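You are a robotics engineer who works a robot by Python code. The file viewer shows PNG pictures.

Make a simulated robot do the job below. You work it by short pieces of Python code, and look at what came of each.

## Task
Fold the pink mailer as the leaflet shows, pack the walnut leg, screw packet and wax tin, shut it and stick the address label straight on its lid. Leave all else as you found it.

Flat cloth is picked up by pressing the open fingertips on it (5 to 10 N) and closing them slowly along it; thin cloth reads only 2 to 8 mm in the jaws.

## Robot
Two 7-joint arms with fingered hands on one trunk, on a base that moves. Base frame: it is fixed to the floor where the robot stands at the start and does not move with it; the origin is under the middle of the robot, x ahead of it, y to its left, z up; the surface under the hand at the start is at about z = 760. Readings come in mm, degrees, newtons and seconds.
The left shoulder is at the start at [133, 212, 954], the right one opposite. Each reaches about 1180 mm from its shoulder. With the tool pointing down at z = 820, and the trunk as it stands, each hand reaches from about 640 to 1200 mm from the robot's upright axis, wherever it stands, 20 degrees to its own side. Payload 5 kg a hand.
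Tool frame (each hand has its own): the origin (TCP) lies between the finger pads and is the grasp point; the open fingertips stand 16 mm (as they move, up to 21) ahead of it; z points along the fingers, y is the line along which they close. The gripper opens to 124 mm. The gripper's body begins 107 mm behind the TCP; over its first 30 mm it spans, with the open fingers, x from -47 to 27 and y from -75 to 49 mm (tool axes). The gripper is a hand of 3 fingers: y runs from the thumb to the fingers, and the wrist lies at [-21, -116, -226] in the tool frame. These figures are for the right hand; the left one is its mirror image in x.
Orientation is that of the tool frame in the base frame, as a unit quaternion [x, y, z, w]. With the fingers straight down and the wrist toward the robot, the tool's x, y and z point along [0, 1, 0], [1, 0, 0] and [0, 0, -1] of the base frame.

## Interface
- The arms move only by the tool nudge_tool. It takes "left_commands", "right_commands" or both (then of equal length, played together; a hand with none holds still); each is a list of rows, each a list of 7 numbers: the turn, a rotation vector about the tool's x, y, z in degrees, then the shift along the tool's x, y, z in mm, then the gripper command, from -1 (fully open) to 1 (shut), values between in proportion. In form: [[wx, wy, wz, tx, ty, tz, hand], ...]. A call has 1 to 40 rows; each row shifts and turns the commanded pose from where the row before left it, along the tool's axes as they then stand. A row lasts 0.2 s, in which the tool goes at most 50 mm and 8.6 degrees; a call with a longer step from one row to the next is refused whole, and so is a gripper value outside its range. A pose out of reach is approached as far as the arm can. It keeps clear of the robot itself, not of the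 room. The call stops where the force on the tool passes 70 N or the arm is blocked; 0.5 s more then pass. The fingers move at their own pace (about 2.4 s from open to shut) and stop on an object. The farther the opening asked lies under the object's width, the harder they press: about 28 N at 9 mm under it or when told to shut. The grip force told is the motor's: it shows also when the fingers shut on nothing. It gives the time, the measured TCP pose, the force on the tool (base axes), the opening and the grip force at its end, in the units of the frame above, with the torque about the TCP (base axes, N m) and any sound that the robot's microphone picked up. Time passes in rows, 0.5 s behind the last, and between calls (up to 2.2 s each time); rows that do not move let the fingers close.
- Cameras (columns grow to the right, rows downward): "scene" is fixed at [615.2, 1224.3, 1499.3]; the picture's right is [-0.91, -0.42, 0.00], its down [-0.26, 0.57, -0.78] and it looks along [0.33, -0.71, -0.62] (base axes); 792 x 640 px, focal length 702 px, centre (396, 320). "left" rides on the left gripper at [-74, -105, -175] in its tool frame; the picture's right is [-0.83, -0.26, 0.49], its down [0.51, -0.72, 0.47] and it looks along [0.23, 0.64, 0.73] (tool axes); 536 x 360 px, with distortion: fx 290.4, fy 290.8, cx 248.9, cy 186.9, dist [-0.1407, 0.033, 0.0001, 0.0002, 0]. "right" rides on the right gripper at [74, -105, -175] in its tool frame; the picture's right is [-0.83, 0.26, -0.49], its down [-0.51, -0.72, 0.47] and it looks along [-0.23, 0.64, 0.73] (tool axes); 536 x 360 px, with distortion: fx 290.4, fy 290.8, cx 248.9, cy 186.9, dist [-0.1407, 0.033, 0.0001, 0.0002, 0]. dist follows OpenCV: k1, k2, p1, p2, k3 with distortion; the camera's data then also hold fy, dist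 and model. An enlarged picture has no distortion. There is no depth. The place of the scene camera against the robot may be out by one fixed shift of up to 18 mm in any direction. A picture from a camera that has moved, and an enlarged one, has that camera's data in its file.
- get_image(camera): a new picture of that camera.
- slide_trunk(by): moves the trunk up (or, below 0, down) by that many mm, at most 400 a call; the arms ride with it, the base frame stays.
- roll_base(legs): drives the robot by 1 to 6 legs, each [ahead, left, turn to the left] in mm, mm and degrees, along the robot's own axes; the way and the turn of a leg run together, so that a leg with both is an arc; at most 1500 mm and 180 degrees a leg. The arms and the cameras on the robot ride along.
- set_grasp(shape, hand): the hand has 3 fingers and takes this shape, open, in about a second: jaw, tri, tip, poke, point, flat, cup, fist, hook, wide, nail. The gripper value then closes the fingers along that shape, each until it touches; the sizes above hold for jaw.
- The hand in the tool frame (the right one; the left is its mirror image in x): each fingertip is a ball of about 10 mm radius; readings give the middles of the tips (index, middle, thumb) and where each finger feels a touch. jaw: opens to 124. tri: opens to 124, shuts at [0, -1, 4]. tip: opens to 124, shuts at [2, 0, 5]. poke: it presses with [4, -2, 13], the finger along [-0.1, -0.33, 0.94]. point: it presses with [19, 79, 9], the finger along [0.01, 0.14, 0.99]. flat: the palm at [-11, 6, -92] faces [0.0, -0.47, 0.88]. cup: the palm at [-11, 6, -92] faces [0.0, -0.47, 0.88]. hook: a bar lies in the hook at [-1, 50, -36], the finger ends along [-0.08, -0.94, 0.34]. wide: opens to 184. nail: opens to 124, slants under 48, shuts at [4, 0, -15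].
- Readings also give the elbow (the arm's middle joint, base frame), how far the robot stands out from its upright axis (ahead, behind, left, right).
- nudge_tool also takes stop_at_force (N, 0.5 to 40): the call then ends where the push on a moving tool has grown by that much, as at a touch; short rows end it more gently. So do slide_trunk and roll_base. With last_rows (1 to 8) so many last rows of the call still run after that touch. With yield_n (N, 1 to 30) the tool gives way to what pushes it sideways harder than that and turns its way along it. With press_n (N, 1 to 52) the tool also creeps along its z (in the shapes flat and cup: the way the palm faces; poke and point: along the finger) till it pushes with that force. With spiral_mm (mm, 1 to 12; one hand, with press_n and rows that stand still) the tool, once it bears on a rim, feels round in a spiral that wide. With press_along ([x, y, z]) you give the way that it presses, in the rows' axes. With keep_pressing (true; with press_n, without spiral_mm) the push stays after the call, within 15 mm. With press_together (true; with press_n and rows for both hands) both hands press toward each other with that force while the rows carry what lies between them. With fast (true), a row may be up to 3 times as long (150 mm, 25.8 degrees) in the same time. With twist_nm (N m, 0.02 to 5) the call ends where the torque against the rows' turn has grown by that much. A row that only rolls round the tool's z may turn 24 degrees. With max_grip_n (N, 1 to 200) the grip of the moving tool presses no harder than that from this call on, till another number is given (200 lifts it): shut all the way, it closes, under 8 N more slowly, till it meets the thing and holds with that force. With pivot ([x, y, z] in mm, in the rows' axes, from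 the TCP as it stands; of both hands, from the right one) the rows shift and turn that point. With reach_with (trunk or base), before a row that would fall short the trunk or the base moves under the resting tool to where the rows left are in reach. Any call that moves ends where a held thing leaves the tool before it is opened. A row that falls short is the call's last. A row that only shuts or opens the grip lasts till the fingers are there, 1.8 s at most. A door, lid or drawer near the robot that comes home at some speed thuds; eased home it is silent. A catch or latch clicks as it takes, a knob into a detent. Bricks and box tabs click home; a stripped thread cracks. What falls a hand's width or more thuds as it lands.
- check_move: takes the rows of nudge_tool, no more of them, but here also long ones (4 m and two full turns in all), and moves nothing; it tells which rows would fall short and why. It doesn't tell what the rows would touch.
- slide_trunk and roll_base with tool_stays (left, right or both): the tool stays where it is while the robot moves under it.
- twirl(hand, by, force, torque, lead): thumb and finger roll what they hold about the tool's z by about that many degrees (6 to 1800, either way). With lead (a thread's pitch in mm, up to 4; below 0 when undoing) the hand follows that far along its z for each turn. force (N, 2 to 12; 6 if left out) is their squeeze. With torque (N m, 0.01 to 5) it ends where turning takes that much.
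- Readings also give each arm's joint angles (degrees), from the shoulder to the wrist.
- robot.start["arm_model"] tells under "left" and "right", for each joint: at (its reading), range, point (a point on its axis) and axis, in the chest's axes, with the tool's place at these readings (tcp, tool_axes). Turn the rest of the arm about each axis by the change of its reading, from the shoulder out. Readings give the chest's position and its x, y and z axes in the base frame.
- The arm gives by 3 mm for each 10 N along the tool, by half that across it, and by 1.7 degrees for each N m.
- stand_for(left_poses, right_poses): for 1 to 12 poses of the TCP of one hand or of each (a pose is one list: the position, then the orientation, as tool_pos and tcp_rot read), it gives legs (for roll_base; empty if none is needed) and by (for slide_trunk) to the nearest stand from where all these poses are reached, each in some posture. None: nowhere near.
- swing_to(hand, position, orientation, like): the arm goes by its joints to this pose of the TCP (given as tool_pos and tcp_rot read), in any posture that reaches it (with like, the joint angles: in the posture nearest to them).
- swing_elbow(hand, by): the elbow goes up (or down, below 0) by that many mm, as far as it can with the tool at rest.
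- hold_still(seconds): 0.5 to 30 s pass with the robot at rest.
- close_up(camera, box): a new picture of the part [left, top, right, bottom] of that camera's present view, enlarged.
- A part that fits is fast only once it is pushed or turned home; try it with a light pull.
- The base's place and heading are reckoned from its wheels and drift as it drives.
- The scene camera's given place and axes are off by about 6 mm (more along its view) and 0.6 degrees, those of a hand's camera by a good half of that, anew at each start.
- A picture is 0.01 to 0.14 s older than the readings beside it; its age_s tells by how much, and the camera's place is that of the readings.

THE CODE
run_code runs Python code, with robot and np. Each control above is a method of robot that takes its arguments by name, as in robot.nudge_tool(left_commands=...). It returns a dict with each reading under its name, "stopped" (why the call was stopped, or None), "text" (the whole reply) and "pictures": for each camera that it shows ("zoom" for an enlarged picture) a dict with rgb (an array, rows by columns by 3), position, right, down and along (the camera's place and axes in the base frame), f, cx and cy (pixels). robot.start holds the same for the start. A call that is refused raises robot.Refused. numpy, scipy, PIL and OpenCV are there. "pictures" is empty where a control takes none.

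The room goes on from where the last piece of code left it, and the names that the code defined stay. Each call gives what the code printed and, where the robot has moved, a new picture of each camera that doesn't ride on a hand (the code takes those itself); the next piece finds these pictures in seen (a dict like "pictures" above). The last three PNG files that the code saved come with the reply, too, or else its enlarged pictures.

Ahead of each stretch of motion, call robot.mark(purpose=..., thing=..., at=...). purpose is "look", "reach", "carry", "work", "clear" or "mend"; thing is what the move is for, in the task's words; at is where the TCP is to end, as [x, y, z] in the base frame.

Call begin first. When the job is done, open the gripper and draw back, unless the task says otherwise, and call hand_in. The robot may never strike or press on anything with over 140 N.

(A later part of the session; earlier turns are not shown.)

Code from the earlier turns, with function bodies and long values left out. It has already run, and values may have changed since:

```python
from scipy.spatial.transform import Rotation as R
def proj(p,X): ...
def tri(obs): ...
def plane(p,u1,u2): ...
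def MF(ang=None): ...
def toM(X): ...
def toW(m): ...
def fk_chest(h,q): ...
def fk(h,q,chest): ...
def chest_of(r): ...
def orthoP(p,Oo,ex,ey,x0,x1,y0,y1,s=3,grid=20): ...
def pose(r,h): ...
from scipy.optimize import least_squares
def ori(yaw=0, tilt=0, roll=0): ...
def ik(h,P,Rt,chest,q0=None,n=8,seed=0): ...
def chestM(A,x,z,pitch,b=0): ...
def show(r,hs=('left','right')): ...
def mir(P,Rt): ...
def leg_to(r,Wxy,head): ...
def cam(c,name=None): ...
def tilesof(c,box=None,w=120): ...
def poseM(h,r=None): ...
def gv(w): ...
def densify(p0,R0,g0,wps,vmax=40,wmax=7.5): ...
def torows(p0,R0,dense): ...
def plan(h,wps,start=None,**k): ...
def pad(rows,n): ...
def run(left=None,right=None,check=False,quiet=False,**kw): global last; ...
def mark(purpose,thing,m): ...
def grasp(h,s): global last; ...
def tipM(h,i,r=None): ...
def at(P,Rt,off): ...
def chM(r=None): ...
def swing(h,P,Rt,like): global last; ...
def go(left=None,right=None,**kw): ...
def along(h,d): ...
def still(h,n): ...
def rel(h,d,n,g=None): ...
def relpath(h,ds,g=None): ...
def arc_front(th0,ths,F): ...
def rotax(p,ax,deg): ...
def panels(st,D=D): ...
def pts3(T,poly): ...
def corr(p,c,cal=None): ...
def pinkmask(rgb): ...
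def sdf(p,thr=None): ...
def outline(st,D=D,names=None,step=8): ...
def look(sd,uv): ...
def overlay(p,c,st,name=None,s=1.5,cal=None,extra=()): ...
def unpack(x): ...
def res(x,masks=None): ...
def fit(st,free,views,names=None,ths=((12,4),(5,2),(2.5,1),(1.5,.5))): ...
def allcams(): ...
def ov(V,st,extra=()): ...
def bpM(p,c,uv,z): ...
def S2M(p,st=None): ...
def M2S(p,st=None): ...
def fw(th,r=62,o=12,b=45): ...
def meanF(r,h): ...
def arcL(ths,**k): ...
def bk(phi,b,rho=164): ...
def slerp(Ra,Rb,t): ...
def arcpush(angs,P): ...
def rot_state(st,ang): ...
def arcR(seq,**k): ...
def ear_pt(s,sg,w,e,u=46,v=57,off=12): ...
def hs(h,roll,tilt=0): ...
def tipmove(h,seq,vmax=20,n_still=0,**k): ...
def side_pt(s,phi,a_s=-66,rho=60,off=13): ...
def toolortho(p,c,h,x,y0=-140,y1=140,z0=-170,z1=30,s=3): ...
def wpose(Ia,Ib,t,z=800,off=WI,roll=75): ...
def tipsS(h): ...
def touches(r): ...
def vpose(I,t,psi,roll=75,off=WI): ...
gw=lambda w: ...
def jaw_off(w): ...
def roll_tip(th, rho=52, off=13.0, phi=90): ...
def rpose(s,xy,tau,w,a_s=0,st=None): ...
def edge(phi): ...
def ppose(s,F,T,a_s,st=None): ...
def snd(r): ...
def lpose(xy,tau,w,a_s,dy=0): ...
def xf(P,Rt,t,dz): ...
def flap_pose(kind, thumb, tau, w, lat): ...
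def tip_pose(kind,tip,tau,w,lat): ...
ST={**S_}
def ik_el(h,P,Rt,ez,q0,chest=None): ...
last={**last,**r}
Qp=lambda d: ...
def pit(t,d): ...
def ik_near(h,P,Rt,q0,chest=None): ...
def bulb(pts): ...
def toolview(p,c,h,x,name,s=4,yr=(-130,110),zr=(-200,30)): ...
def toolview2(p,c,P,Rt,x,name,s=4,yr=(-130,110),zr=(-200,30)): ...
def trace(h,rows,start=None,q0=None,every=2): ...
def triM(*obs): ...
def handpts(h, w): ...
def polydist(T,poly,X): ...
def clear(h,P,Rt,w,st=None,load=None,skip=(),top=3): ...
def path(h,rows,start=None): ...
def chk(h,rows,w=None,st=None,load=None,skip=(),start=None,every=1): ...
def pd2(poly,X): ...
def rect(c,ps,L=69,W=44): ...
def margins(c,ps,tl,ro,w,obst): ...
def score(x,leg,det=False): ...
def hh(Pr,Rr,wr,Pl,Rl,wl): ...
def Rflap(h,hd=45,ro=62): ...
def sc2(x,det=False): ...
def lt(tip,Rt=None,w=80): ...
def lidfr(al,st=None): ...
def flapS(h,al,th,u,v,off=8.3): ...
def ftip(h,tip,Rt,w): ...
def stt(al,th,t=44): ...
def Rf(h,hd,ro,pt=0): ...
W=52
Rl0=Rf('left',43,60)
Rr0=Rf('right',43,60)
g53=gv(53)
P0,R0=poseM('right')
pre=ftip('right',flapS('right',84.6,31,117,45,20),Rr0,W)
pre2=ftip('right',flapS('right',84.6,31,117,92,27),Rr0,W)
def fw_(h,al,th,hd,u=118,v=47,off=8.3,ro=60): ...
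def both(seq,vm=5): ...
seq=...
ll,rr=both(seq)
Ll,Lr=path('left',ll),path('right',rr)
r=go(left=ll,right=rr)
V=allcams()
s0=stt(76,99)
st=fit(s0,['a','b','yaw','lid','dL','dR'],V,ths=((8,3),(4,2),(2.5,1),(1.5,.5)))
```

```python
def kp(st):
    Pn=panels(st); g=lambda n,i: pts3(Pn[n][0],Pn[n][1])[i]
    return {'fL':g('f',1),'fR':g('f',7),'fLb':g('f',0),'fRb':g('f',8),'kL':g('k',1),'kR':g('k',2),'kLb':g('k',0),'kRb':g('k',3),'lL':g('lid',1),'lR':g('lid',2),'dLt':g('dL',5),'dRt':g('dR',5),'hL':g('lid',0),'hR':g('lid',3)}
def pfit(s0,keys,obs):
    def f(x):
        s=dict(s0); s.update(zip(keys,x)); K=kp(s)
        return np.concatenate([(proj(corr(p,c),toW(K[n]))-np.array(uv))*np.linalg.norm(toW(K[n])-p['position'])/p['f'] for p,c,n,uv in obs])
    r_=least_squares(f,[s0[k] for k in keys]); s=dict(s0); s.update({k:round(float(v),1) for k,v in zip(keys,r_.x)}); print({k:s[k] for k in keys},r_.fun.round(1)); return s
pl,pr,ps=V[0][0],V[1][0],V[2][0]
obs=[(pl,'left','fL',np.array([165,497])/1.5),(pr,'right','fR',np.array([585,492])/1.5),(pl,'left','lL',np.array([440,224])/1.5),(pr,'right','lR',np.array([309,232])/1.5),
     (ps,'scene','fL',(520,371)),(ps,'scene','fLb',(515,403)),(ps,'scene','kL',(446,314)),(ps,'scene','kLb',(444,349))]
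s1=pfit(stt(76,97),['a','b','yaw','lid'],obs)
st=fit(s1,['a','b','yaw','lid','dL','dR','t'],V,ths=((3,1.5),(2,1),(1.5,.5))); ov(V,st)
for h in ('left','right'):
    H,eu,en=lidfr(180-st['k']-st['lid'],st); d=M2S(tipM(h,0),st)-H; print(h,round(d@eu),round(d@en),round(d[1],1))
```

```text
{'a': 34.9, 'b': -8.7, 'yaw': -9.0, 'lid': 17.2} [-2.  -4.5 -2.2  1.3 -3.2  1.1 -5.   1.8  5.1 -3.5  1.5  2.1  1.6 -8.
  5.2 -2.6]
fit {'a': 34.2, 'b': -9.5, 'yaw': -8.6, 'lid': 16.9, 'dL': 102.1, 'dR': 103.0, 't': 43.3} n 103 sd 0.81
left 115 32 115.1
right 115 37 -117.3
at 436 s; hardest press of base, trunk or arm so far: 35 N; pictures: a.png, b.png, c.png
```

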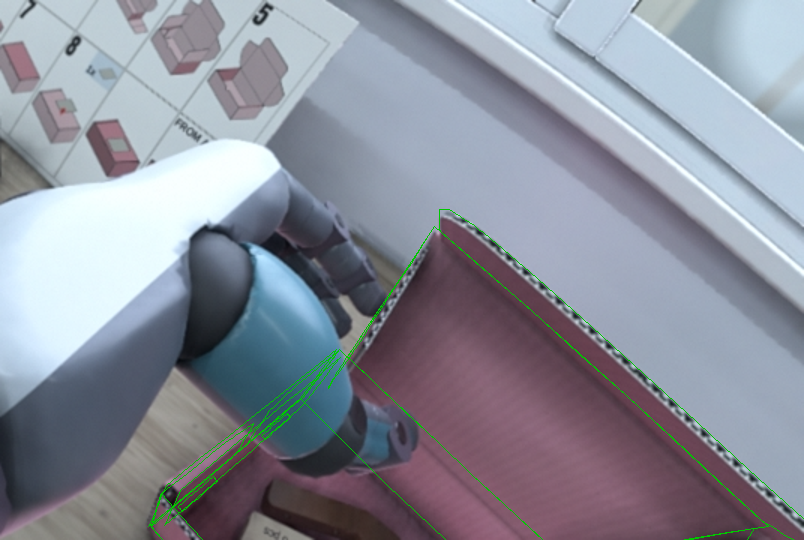

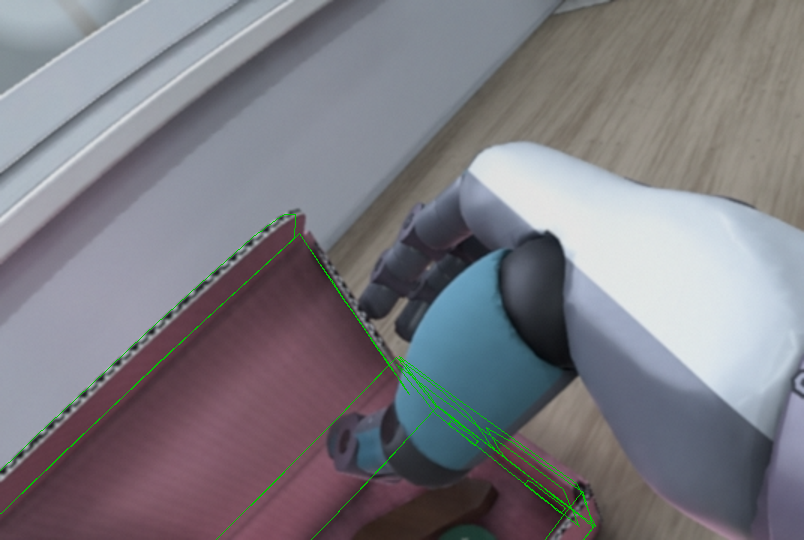

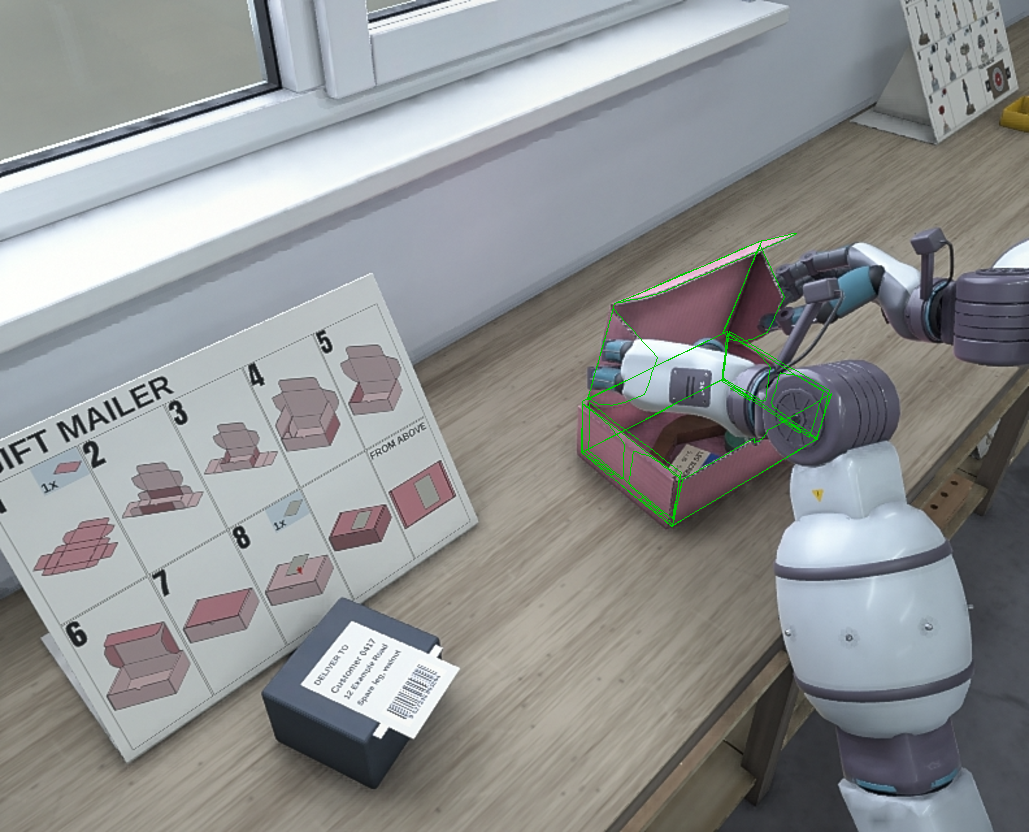

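```python
ST.update(a=34.2,b=-10.5,yaw=-8.6,lid=16.9,dL=102,dR=102,t=43.3)
UN={}
for h in ('left','right'):
    H,eu,en=lidfr(76.3); d=M2S(tipM(h,0))-H; UN[h]=(d@eu,d@en,d[1])
print(UN)
def arcp(h,al,hd,db=0,ro=60):
    H,eu,en=lidfr(al); u,n,b=UN[h]; return ftip(h,H+u*eu+n*en+np.array([0,b+np.sign(b)*db,0]),Rf(h,hd,ro),W)
seq=[(lambda h:arcp(h,70,55),2),(lambda h:arcp(h,62,58),3),(lambda h:arcp(h,52,60),3)]
ll,rr=both(seq)
Ll,Lr=path('left',ll),path('right',rr)
print(hh(*Lr[-1][:2],W,*Ll[-1][:2],W), clear('left',*Ll[-1][:2],W,stt(52,101),top=4))
trace('left',ll,every=20); trace('right',rr,every=20)
mark('work','lid of the mailer',Lr[-1][0])
r=go(left=ll,right=rr); print(touches(r),tipsS('left'),tipsS('right'),snd(r))
V=allcams()
s0=stt(52,101)
st=fit(s0,['a','b','yaw','lid','dL','dR'],V,ths=((8,3),(4,2),(2.5,1),(1.5,.5))); ov(V,st)
```

```text
{'left': (np.float64(114.84307134332568), np.float64(32.5897049995745), np.float64(116.04853722188447)), 'right': (np.float64(115.35989913989346), np.float64(37.03579688364815), np.float64(-116.31615971945706))}
(64, 'cam', 'cam') [(-4, 'dL', 'indextip'), (21, 'lid', 'indextip'), (27, 't', 'thumb1'), (36, 'oL', 'middletip')]
0 [ 39.  83. 934.] [ 43.  12. -15. 133.  -2. -75.  88.] 0.0 el [-471.  295.  720.] (array([-309.,  217.,  871.]), 163)
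7 [ 10.  84. 904.] [ 37.   9. -18. 135. -14. -75.  92.] 0.0 el [-521.  269.  705.] (array([-352.,  190.,  847.]), 184)
0 [  8. -99. 933.] [  80.   42.  -69.  135.   -7. -104.  151.] 0.0 el [-302. -513.  933.] (array([-248., -289.,  975.]), 222)
7 [-21. -93. 902.] [  77.   39.  -72.  135.  -13. -111.  154.] 0.0 el [-305. -491.  906.] (array([-264., -264.,  944.]), 198)
t 439.1 stopped: None
left M [  7.8  81.4 903.8] y [ 0.63  0.78 -0.  ] z [ 0.67 -0.54 -0.5 ] F [-0.1  0.1 -0.1] w 51.7 gf 0.1 q [38, 13, -20, 135, -13, -76, 96]
right M [-20.3 -92.9 900.2] y [ 0.38 -0.93 -0.  ] z [ 0.8   0.33 -0.51] F [-0.6  0.5  0.4] w 52.9 gf 0.1 q [66, 35, -61, 136, -19, -108, 144]
  | left joints allow a turn about the tool's z of: [340.0, -60.0]
  | right joints allow a turn about the tool's z of: [60.0, -200.0]
  | hardest press of base, trunk or arm so far: 35 N
  | stops so far: 2
[] [[-14.6, 112.0, 909.2], [-25.1, 118.5, 886.8], [-55.4, 53.6, 902.7]] [[-17.2, -116.1, 904.9], [-27.0, -122.2, 883.9], [-57.4, -56.1, 898.8]] []
fit {'a': 30.2, 'b': -16.0, 'yaw': -9.6, 'lid': 40.4, 'dL': 97.9, 'dR': 103.0} n 98 sd 0.77
at 439 s; hardest press of base, trunk or arm so far: 35 N; pictures: scene, a.png, b.png, c.png
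```

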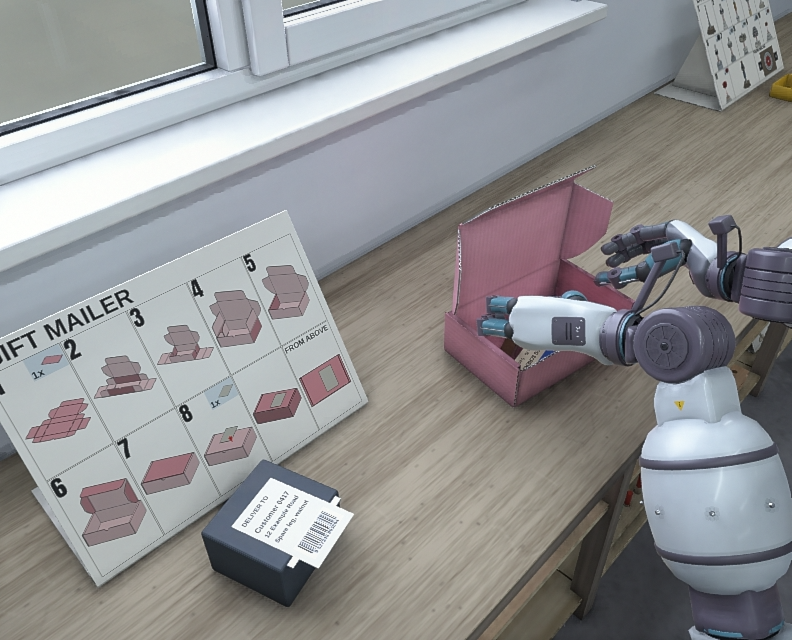

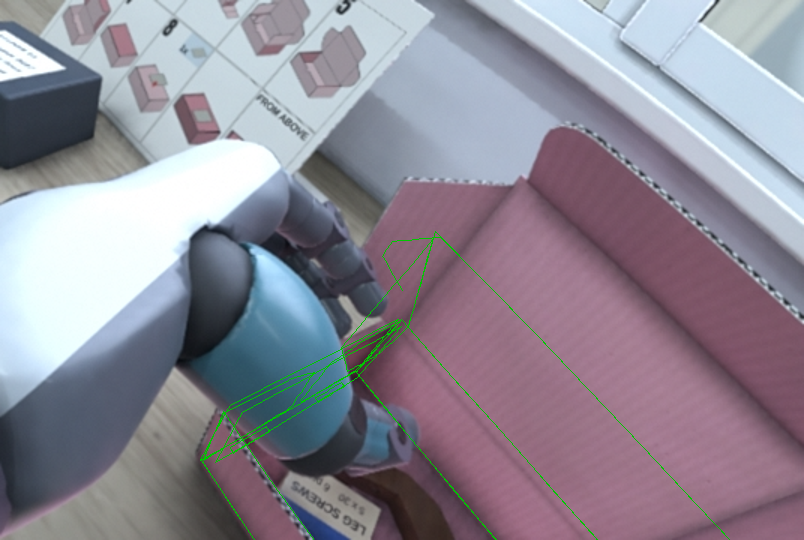

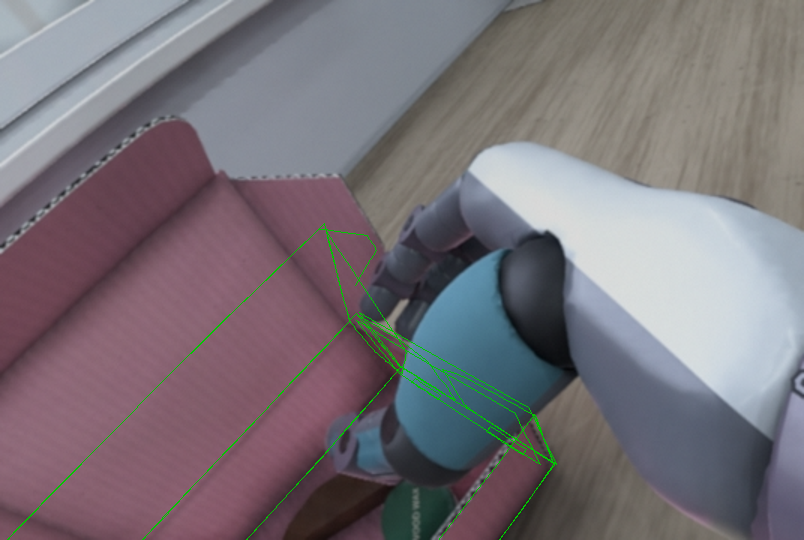

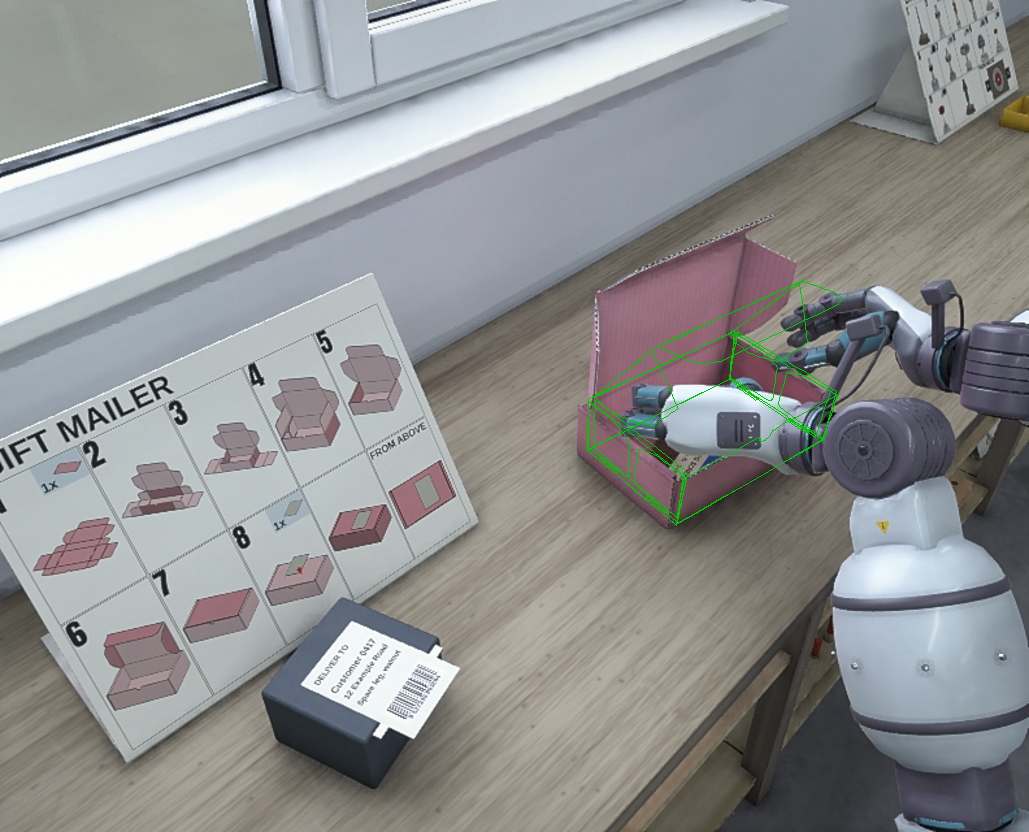

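```python
s0=stt(83,52)
st=fit(s0,['a','b','yaw','lid','dL','dR','t'],V,ths=((10,3),(4,2),(2.5,1),(1.5,.5))); ov(V,st)
def pin(h,al,th,hd,u=115,v=46,w=3,ro=60): return (at(S2M(flapS(h,al,th,u,v,0)),Rf(h,hd,ro),(0,0,4)),Rf(h,hd,ro),gv(w) if w>5 else 1)
for hd in (64,68,72):
    q={h:np.array(last[h+'_joint angles']) for h in ('left','right')}
    for al in (76,55,35):
        ps_={h:pin(h,al,99,hd) for h in q}; o=[]
        for h in q: q[h],e,pts=ik_near(h,*ps_[h][:2],q[h]); o.append((round(e),bulb(pts)[1],q[h].round()[5:].tolist(),pts[5].round().tolist()))
        print(hd,al,hh(*ps_['right'][:2],3,*ps_['left'][:2],3),clear('left',*ps_['left'][:2],3,stt(al,99),skip=('dL',)),o)
```

```text
fit {'a': 35.6, 'b': -12.3, 'yaw': -8.9, 'lid': 8.2, 'dL': 51.8, 'dR': 52.0, 't': 45.2} n 122 sd 0.72
64 76 (71, 'wrist', 'wrist') [(23, 'lid', 'indextip'), (38, 't', 'indextip'), (74, 'iL', 'middletip')] [(0, 155, [-81.0, 96.0], [-176.0, 118.0, 1036.0]), (0, 195, [-110.0, 142.0], [-205.0, -71.0, 1036.0])]
64 55 (71, 'wrist', 'wrist') [(22, 'lid', 'indextip'), (23, 't', 'thumb1'), (41, 'iL', 'middletip')] [(0, 170, [-77.0, 97.0], [-207.0, 122.0, 1003.0]), (0, 182, [-110.0, 144.0], [-236.0, -66.0, 1003.0])]
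64 35 (71, 'wrist', 'wrist') [(-6, 't', 'thumb1'), (2, 'iL', 'middletip'), (3, 'oL', 'middletip')] [(0, 187, [-72.0, 100.0], [-224.0, 125.0, 964.0]), (0, 169, [-108.0, 147.0], [-252.0, -64.0, 964.0])]
68 76 (37, 'wrist', 'wrist') [(23, 'lid', 'indextip'), (39, 't', 'indextip'), (74, 'iL', 'middletip')] [(0, 155, [-82.0, 97.0], [-177.0, 101.0, 1036.0]), (0, 191, [-114.0, 142.0], [-201.0, -55.0, 1036.0])]
68 55 (37, 'wrist', 'wrist') [(21, 't', 'thumb1'), (22, 'lid', 'indextip'), (41, 'iL', 'middletip')] [(0, 170, [-79.0, 99.0], [-208.0, 106.0, 1003.0]), (0, 176, [-114.0, 144.0], [-232.0, -50.0, 1003.0])]
68 35 (37, 'wrist', 'wrist') [(-8, 't', 'thumb1'), (2, 'iL', 'middletip'), (3, 'oL', 'middletip')] [(0, 186, [-74.0, 102.0], [-225.0, 108.0, 964.0]), (0, 162, [-113.0, 148.0], [-249.0, -47.0, 964.0])]
72 76 (4, 'wrist', 'wrist') [(24, 'lid', 'indextip'), (39, 't', 'indextip'), (74, 'iL', 'middletip')] [(0, 154, [-84.0, 99.0], [-177.0, 84.0, 1036.0]), (0, 172, [-115.0, 135.0], [-196.0, -39.0, 1036.0])]
72 55 (4, 'wrist', 'wrist') [(20, 't', 'thumb1'), (23, 'lid', 'indextip'), (41, 'iL', 'middletip')] [(0, 169, [-81.0, 101.0], [-208.0, 89.0, 1003.0]), (0, 162, [-115.0, 137.0], [-227.0, -34.0, 1003.0])]
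72 35 (4, 'wrist', 'wrist') [(-10, 't', 'thumb1'), (2, 'iL', 'middletip'), (3, 'oL', 'middletip')] [(0, 185, [-77.0, 104.0], [-225.0, 92.0, 964.0]), (0, 154, [-113.0, 141.0], [-243.0, -31.0, 964.0])]
at 439 s; hardest press of base, trunk or arm so far: 35 N; pictures: a.png, b.png, c.png
```

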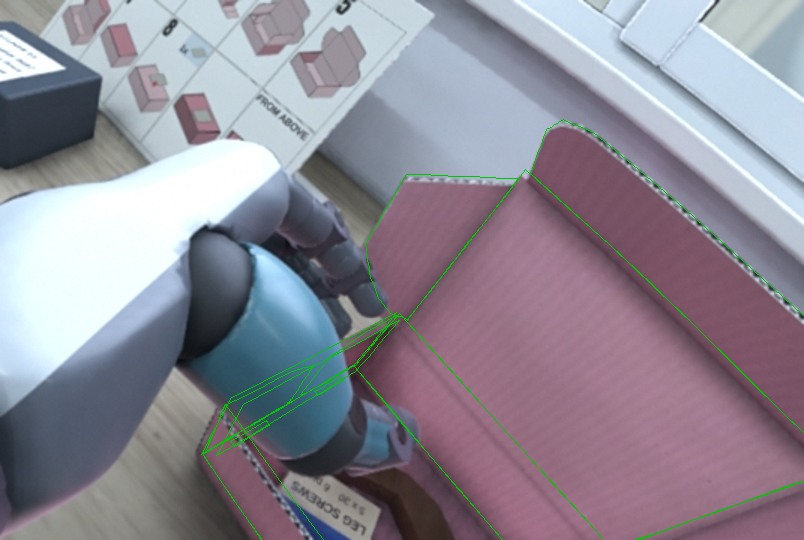

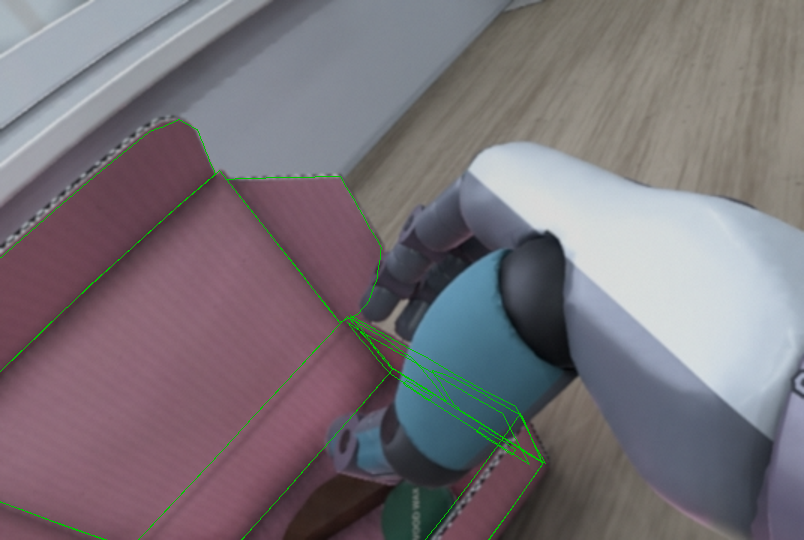

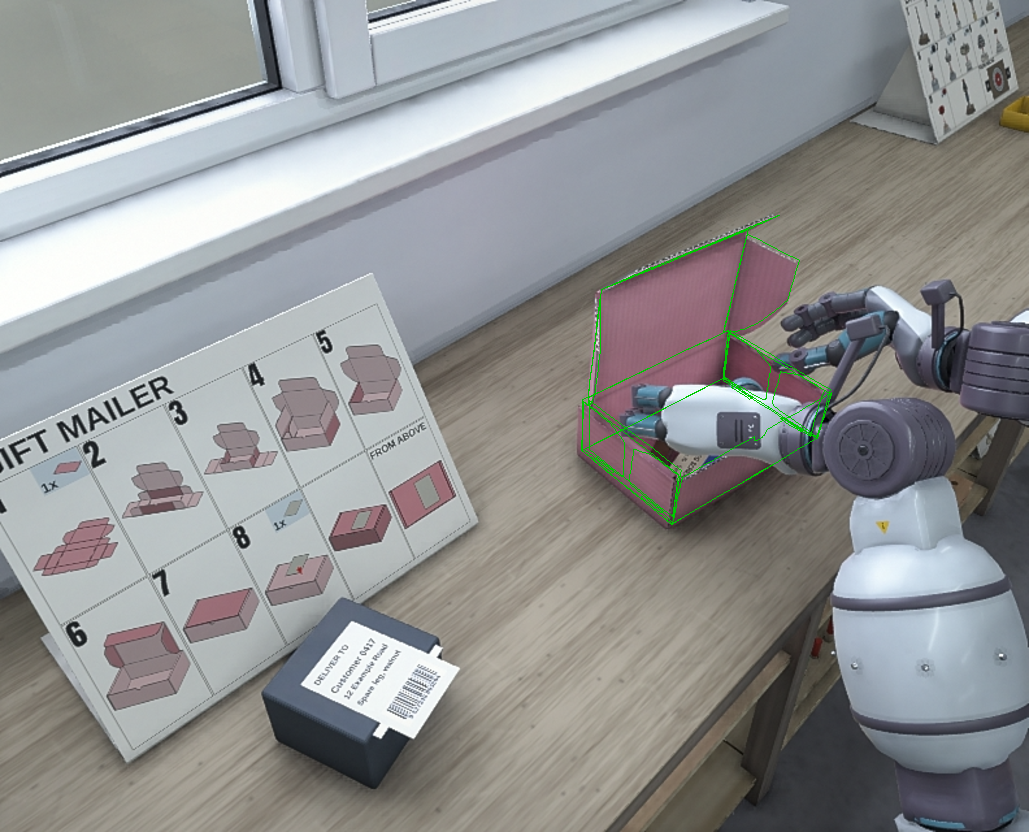

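```python
ST.update(a=35.2,b=-11.5,yaw=-8.9,lid=8.2,dL=52,dR=52,t=45)
def tcpS(h,a,b,z,hd,ro,w): return (S2M([a,b if h=='left' else -b,z]),Rf(h,hd,ro),gv(w))
seq=[(lambda h:tcpS(h,-24,146,932,56,60,50),3),(lambda h:pin(h,85,52,52,v=88,w=44),2),(lambda h:pin(h,85,52,52,v=58,w=44),2),(lambda h:pin(h,85,52,52,v=46,w=44),2)]
ll,rr=both(seq)
chk('left',ll); chk('right',rr)
for al,ro in ((55,66),(45,71),(37,75)):
    q={h:np.array(last[h+'_joint angles']) for h in ('left','right')}
    ps_={h:pin(h,al,99,66,ro=ro) for h in q}; o=[]
    for h in q: q[h],e,pts=ik_near(h,*ps_[h][:2],q[h]); o.append((round(e),bulb(pts)[1],q[h].round()[5:].tolist(),pts[5].round().tolist()))
    print(al,hh(*ps_['right'][:2],3,*ps_['left'][:2],3),clear('left',*ps_['left'][:2],3,stt(al,99),skip=('dL',),top=5),o)
```

```text
0 [-36. 107. 913.] [(28, 'dL', 'indextip'), (47, 'oL', 'middletip'), (49, 'iL', 'middletip')] bulb 179 
1 [-30. 127. 923.] [(16, 'dL', 'indextip'), (62, 'oL', 'middletip'), (66, 'iL', 'middletip')] bulb 176 
2 [-24. 146. 932.] [(12, 'dL', 'indextip'), (79, 'iL', 'thumbtip'), (79, 'lid', 'indextip')] bulb 174 
3 [-11. 159. 941.] [(12, 'dL', 'indextip'), (76, 'lid', 'indextip'), (88, 'oL', 'thumbtip')] bulb 170 
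4 [  2. 171. 950.] [(24, 'dL', 'indextip'), (77, 'lid', 'indextip'), (85, 't', 'thumbtip')] bulb 167 
5 [ 14. 162. 951.] [(20, 'dL', 'indextip'), (63, 'lid', 'indextip'), (74, 't', 'thumbtip')] bulb 162 
6 [ 25. 153. 952.] [(19, 'dL', 'middletip'), (50, 'lid', 'indextip'), (62, 't', 'indextip')] bulb 157 
7 [ 30. 149. 952.] [(19, 'dL', 'middletip'), (45, 'lid', 'indextip'), (58, 't', 'indextip')] bulb 155 
8 [ 35. 145. 952.] [(19, 'dL', 'middletip'), (40, 'lid', 'indextip'), (54, 't', 'indextip')] bulb 153 
0 [ -36. -108.  911.] [(28, 'dR', 'indextip'), (45, 'oR', 'middletip'), (47, 'iR', 'middletip')] bulb 194 
1 [ -30. -127.  921.] [(16, 'dR', 'indextip'), (62, 'oR', 'middletip'), (65, 'iR', 'middletip')] bulb 206 
2 [ -24. -146.  932.] [(12, 'dR', 'indextip'), (79, 'iR', 'thumbtip'), (79, 'lid', 'indextip')] bulb 219 
3 [ -11. -159.  941.] [(12, 'dR', 'indextip'), (76, 'lid', 'indextip'), (88, 'oR', 'thumbtip')] bulb 230 
4 [   2. -171.  950.] [(24, 'dR', 'indextip'), (77, 'lid', 'indextip'), (85, 't', 'thumbtip')] bulb 241 
5 [  14. -162.  951.] [(20, 'dR', 'indextip'), (63, 'lid', 'indextip'), (74, 't', 'thumbtip')] bulb 235 
6 [  25. -153.  952.] [(19, 'dR', 'middletip'), (50, 'lid', 'indextip'), (62, 't', 'indextip')] bulb 230 
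7 [  30. -149.  952.] [(19, 'dR', 'middletip'), (45, 'lid', 'indextip'), (58, 't', 'indextip')] bulb 228 
8 [  35. -145.  952.] [(19, 'dR', 'middletip'), (40, 'lid', 'indextip'), (54, 't', 'indextip')] bulb 226 
55 (61, 'wrist', 'wrist') [(22, 'lid', 'indextip'), (30, 't', 'thumb1'), (41, 'iL', 'middletip'), (41, 'oL', 'middletip'), (47, 'efL', 'middletip')] [(0, 177, [-70.0, 102.0], [-214.0, 119.0, 981.0]), (0, 171, [-109.0, 149.0], [-242.0, -60.0, 981.0])]
45 (66, 'wrist', 'wrist') [(21, 'iL', 'middletip'), (22, 'oL', 'middletip'), (22, 't', 'thumb1'), (23, 'lid', 'indextip'), (26, 'efL', 'middletip')] [(0, 197, [-60.0, 106.0], [-228.0, 124.0, 943.0]), (0, 162, [-105.0, 154.0], [-257.0, -60.0, 943.0])]
37 (68, 'wrist', 'wrist') [(5, 'iL', 'middletip'), (6, 'oL', 'middletip'), (9, 'efL', 'middletip'), (16, 't', 'thumb1'), (23, 'lid', 'indextip')] [(0, 213, [-52.0, 109.0], [-237.0, 126.0, 911.0]), (0, 156, [-103.0, 159.0], [-266.0, -60.0, 911.0])]
at 439 s; hardest press of base, trunk or arm so far: 35 N; pictures: none, as the robot has not moved
```

```python
seq=[(lambda h:tcpS(h,-30,152,932,56,60,50),3),(lambda h:pin(h,85,52,54,v=88,w=44),2),(lambda h:pin(h,85,52,54,v=58,w=40),2),(lambda h:pin(h,85,52,54,v=46,w=40),2)]
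ll,rr=both(seq)
mark('mend','dust flaps of the mailer',pin('right',85,52,54)[0])
r=go(left=ll,right=rr); print(touches(r),tipsS('left'),tipsS('right'))
V=allcams()
st=fit(ST,['a','b','yaw','lid','dL','dR'],V,ths=((4,2),(2.5,1),(1.5,.5))); ov(V,st)
```

```text
t 441.5 stopped: None
left M [ 91.5 127.1 954.3] y [0.7  0.71 0.  ] z [ 0.61 -0.61 -0.5 ] F [ 0.  -0.3  0.2] w 39.7 gf 0.0 q [49, 19, -14, 127, 5, -74, 91]
right M [  47.  -161.3  954.1] y [ 0.45 -0.89 -0.  ] z [ 0.77  0.39 -0.5 ] F [ 0.9 -0.4 -0.3] w 40.1 gf 0.0 q [67, 44, -48, 134, -5, -94, 138]
  | left joints allow a turn about the tool's z of: [350.0, -50.0]
  | right joints allow a turn about the tool's z of: [50.0, -120.0]
  | hardest press of base, trunk or arm so far: 35 N
  | stops so far: 2
[] [[57.9, 164.0, 959.5], [47.6, 171.5, 937.6], [17.9, 119.5, 953.1]] [[59.0, -165.7, 958.1], [49.9, -172.4, 938.6], [18.3, -119.5, 952.6]]
fit {'a': 34.9, 'b': -11.6, 'yaw': -8.6, 'lid': 8.6, 'dL': 42.4, 'dR': 54.9} n 109 sd 0.8
at 441 s; hardest press of base, trunk or arm so far: 35 N; pictures: scene, a.png, b.png, c.png
```

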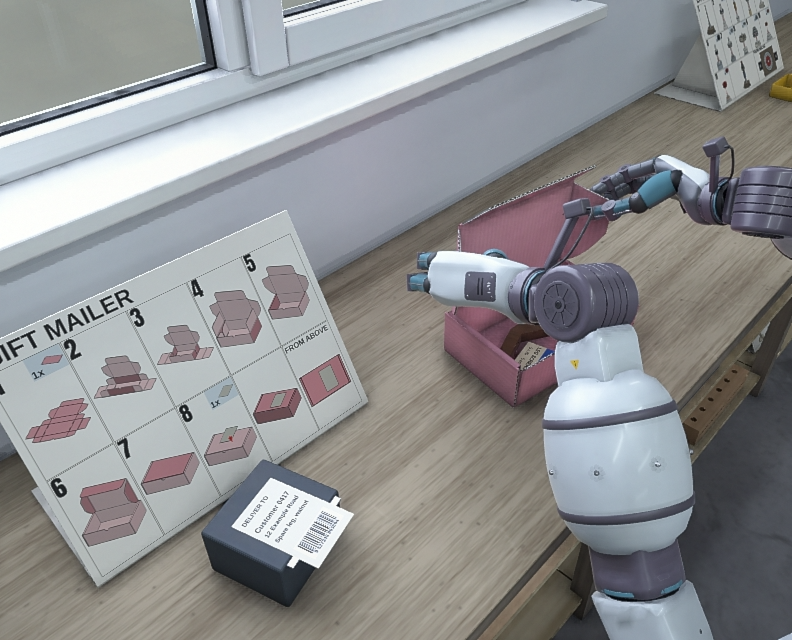

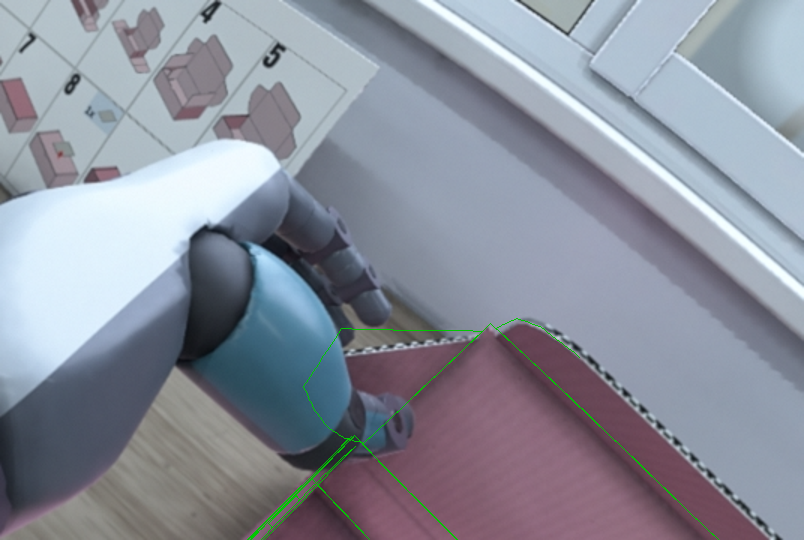

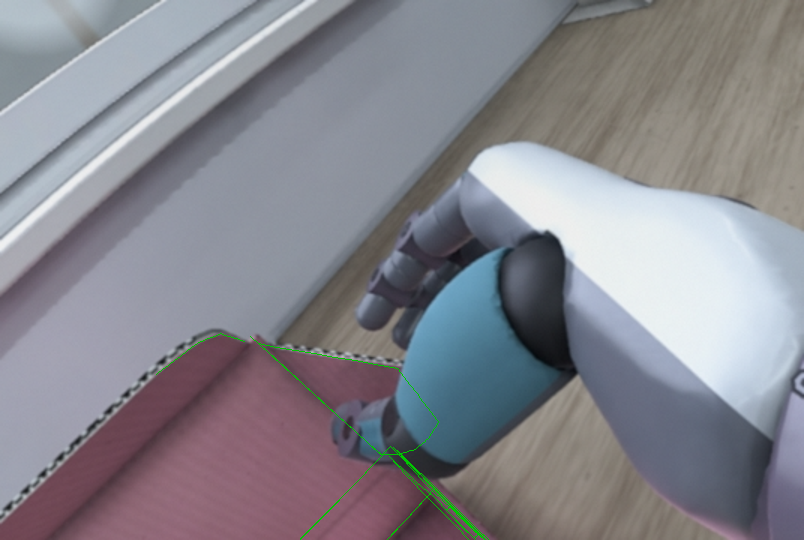

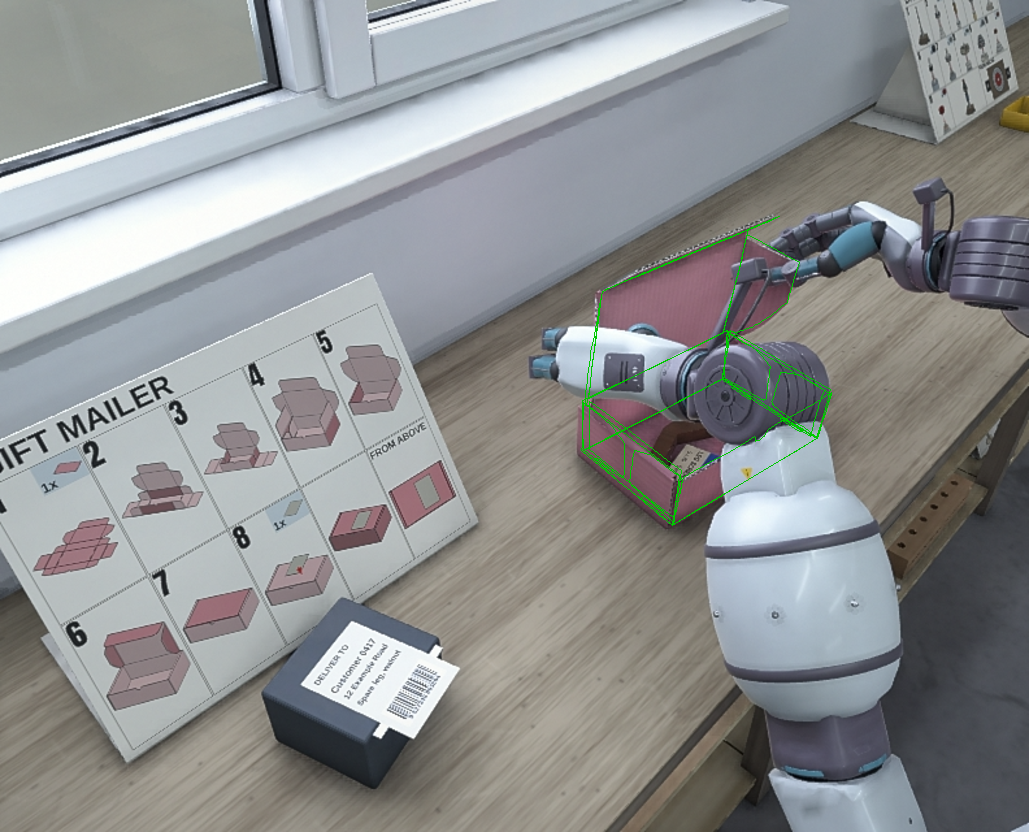

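```python
r=run(left=rel('left',[0,0,-2],1,1)+[[0,0,0,0,0,0,1]]*2,right=rel('right',[0,0,-2],1,1)+[[0,0,0,0,0,0,1]]*2,max_grip_n=16)
print(touches(r),tipsS('left'),tipsS('right'),snd(r))
V=allcams()
st=fit(ST,['a','b','yaw','lid','dL','dR'],V,ths=((4,2),(2.5,1),(1.5,.5))); ov(V,st)
```

```text
t 442.5 stopped: None
left M [ 90.6 127.9 951.9] y [0.7  0.71 0.  ] z [ 0.61 -0.61 -0.5 ] F [ 0.2 -0.7  0.4] w 19.6 gf 0.0 q [49, 19, -14, 127, 5, -74, 91]
right M [  45.4 -161.2  952.5] y [ 0.45 -0.89 -0.  ] z [ 0.77  0.39 -0.5 ] F [-0.2 -0.4  0.2] w 20.0 gf 0.0 q [67, 43, -48, 134, -5, -94, 138]
  | left_mean force: [-0.43, 0.05, -0.25]
  | right_mean force: [0.05, 0.1, -0.23]
  | left joints allow a turn about the tool's z of: [350.0, -50.0]
  | right joints allow a turn about the tool's z of: [50.0, -120.0]
  | hardest press of base, trunk or arm so far: 35 N
  | stops so far: 2
[] [[49.9, 154.7, 957.0], [39.9, 161.9, 935.8], [21.4, 126.8, 950.4]] [[48.4, -154.3, 956.4], [40.7, -162.4, 937.5], [22.3, -125.7, 952.0]] []
fit {'a': 35.7, 'b': -12.4, 'yaw': -8.5, 'lid': 8.9, 'dL': 52.0, 'dR': 55.5} n 100 sd 0.75
at 443 s; hardest press of base, trunk or arm so far: 35 N; pictures: scene, a.png, b.png, c.png
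```

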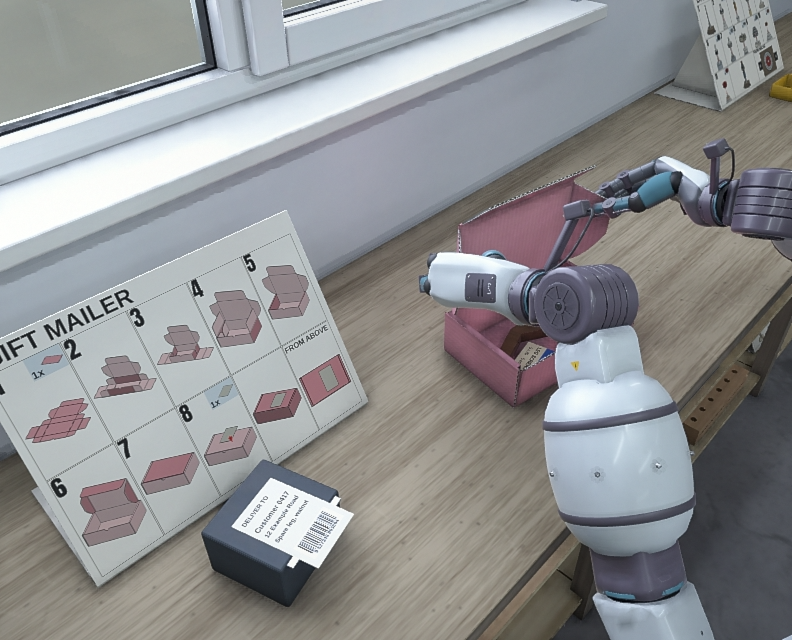

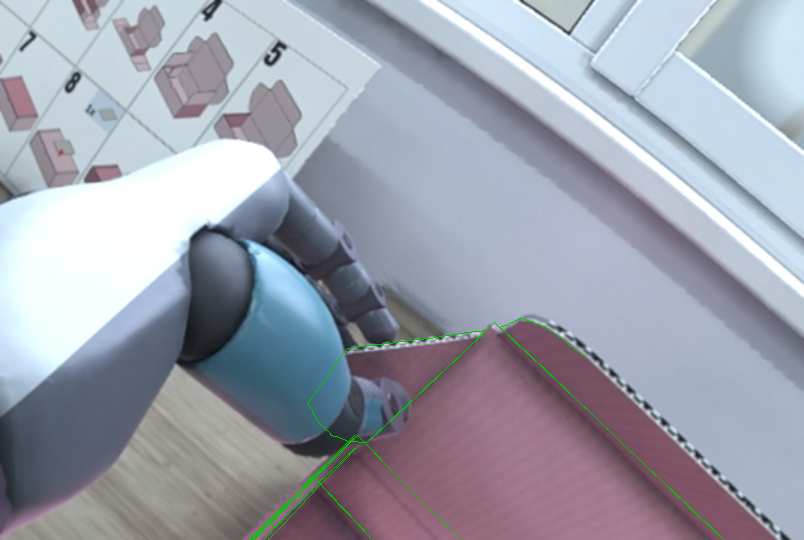

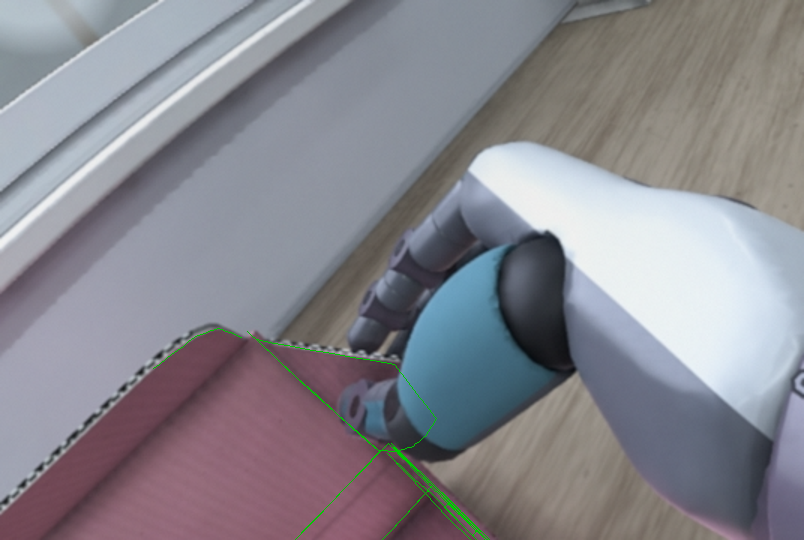

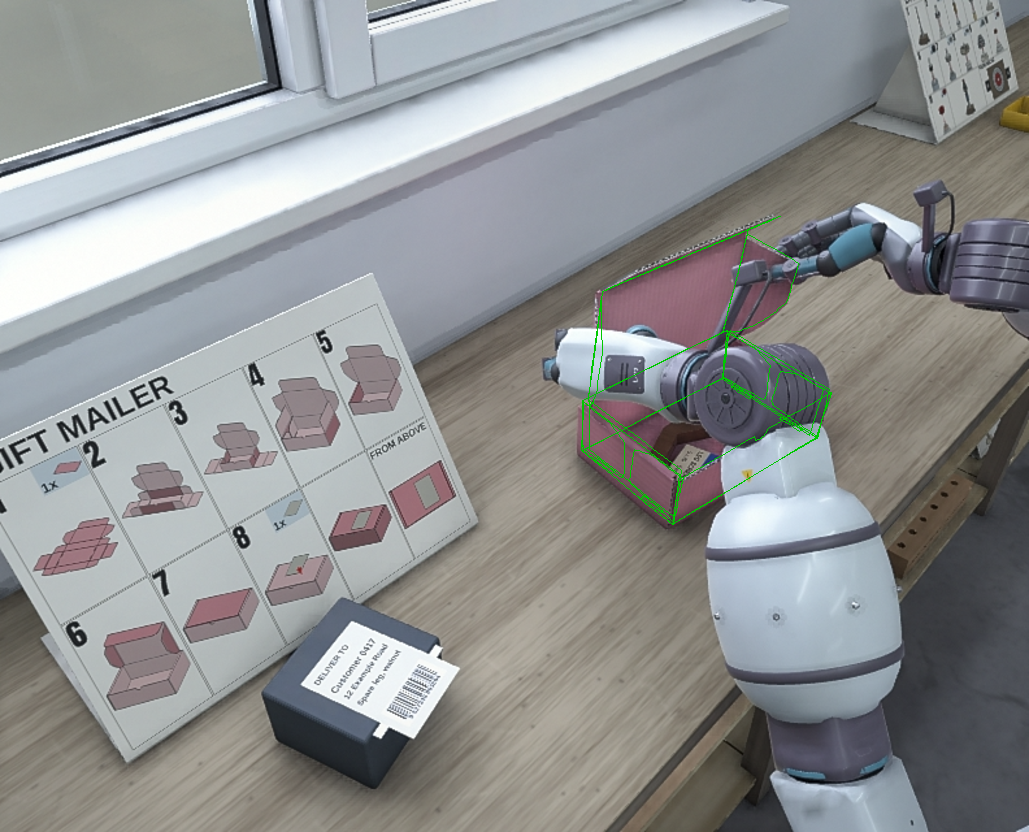

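```python
r=run(left=still('left',3),right=still('right',3))
print(touches(r),tipsS('left'),tipsS('right'),snd(r))
V=allcams()
st=fit(ST,['a','b','yaw','lid','dL','dR'],V,ths=((4,2),(2.5,1),(1.5,.5))); ov(V,st)
for h in ('left','right'):
    H,eu,en=lidfr(85); c=(tipM(h,2)+0.64*tipM(h,0)+0.36*tipM(h,1))/2; d=M2S(c)-H; o=abs(d[1])-114.8; print(h,'u',round(d@eu,1),'v',round(np.hypot(d@en,o),1),'th',round(np.degrees(np.arctan2(d@en,o)),1), poseM(h)[1].T@(c-poseM(h)[0]))
```

```text
t 444.0 stopped: None
left M [ 90.8 128.  951.5] y [0.71 0.71 0.  ] z [ 0.61 -0.61 -0.51] F [ 0.5 -0.3 -0.6] w 0.0 gf 16.3 q [49, 19, -14, 127, 5, -74, 90]
right M [  45.9 -161.2  952.4] y [ 0.45 -0.89 -0.  ] z [ 0.77  0.39 -0.5 ] F [0.  0.5 0.4] w 0.7 gf 16.0 q [67, 43, -48, 134, -5, -94, 138]
  | left_mean force: [0.38, 0.06, -0.05]
  | left_touch: [[-9.2, -2.3, 4.1], [14.3, -2.0, 5.6], [0.4, -5.2, 2.7]]
  | right_mean force: [0.33, -0.32, 0.17]
  | right_touch: [[7.0, -2.3, 3.5], [-15.7, -2.7, 3.9], [-0.8, -4.9, 4.0]]
  | left joints allow a turn about the tool's z of: [350.0, -50.0]
  | right joints allow a turn about the tool's z of: [50.0, -120.0]
  | hardest press of base, trunk or arm so far: 35 N
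  | stops so far: 2
['left_touch: [[-9.2, -2.3, 4.1], [14.3, -2.0, 5.6], [0.4, -5.2, 2.7]]', 'right_touch: [[7.0, -2.3, 3.5], [-15.7, -2.7, 3.9], [-0.8, -4.9, 4.0]]'] [[42.6, 145.6, 957.4], [33.8, 152.5, 935.7], [28.0, 134.6, 949.8]] [[42.3, -146.0, 957.6], [33.9, -153.9, 936.2], [28.0, -134.8, 950.4]] []
fit {'a': 35.6, 'b': -12.9, 'yaw': -8.6, 'lid': 8.9, 'dL': 48.8, 'dR': 58.1} n 112 sd 0.89
left u 114.5 v 48.2 th 56.5 [-0.108 -3.896  3.734]
right u 115.0 v 48.5 th 56.1 [-0.674 -3.68   3.326]
at 444 s; hardest press of base, trunk or arm so far: 35 N; pictures: scene, a.png, b.png, c.png
```

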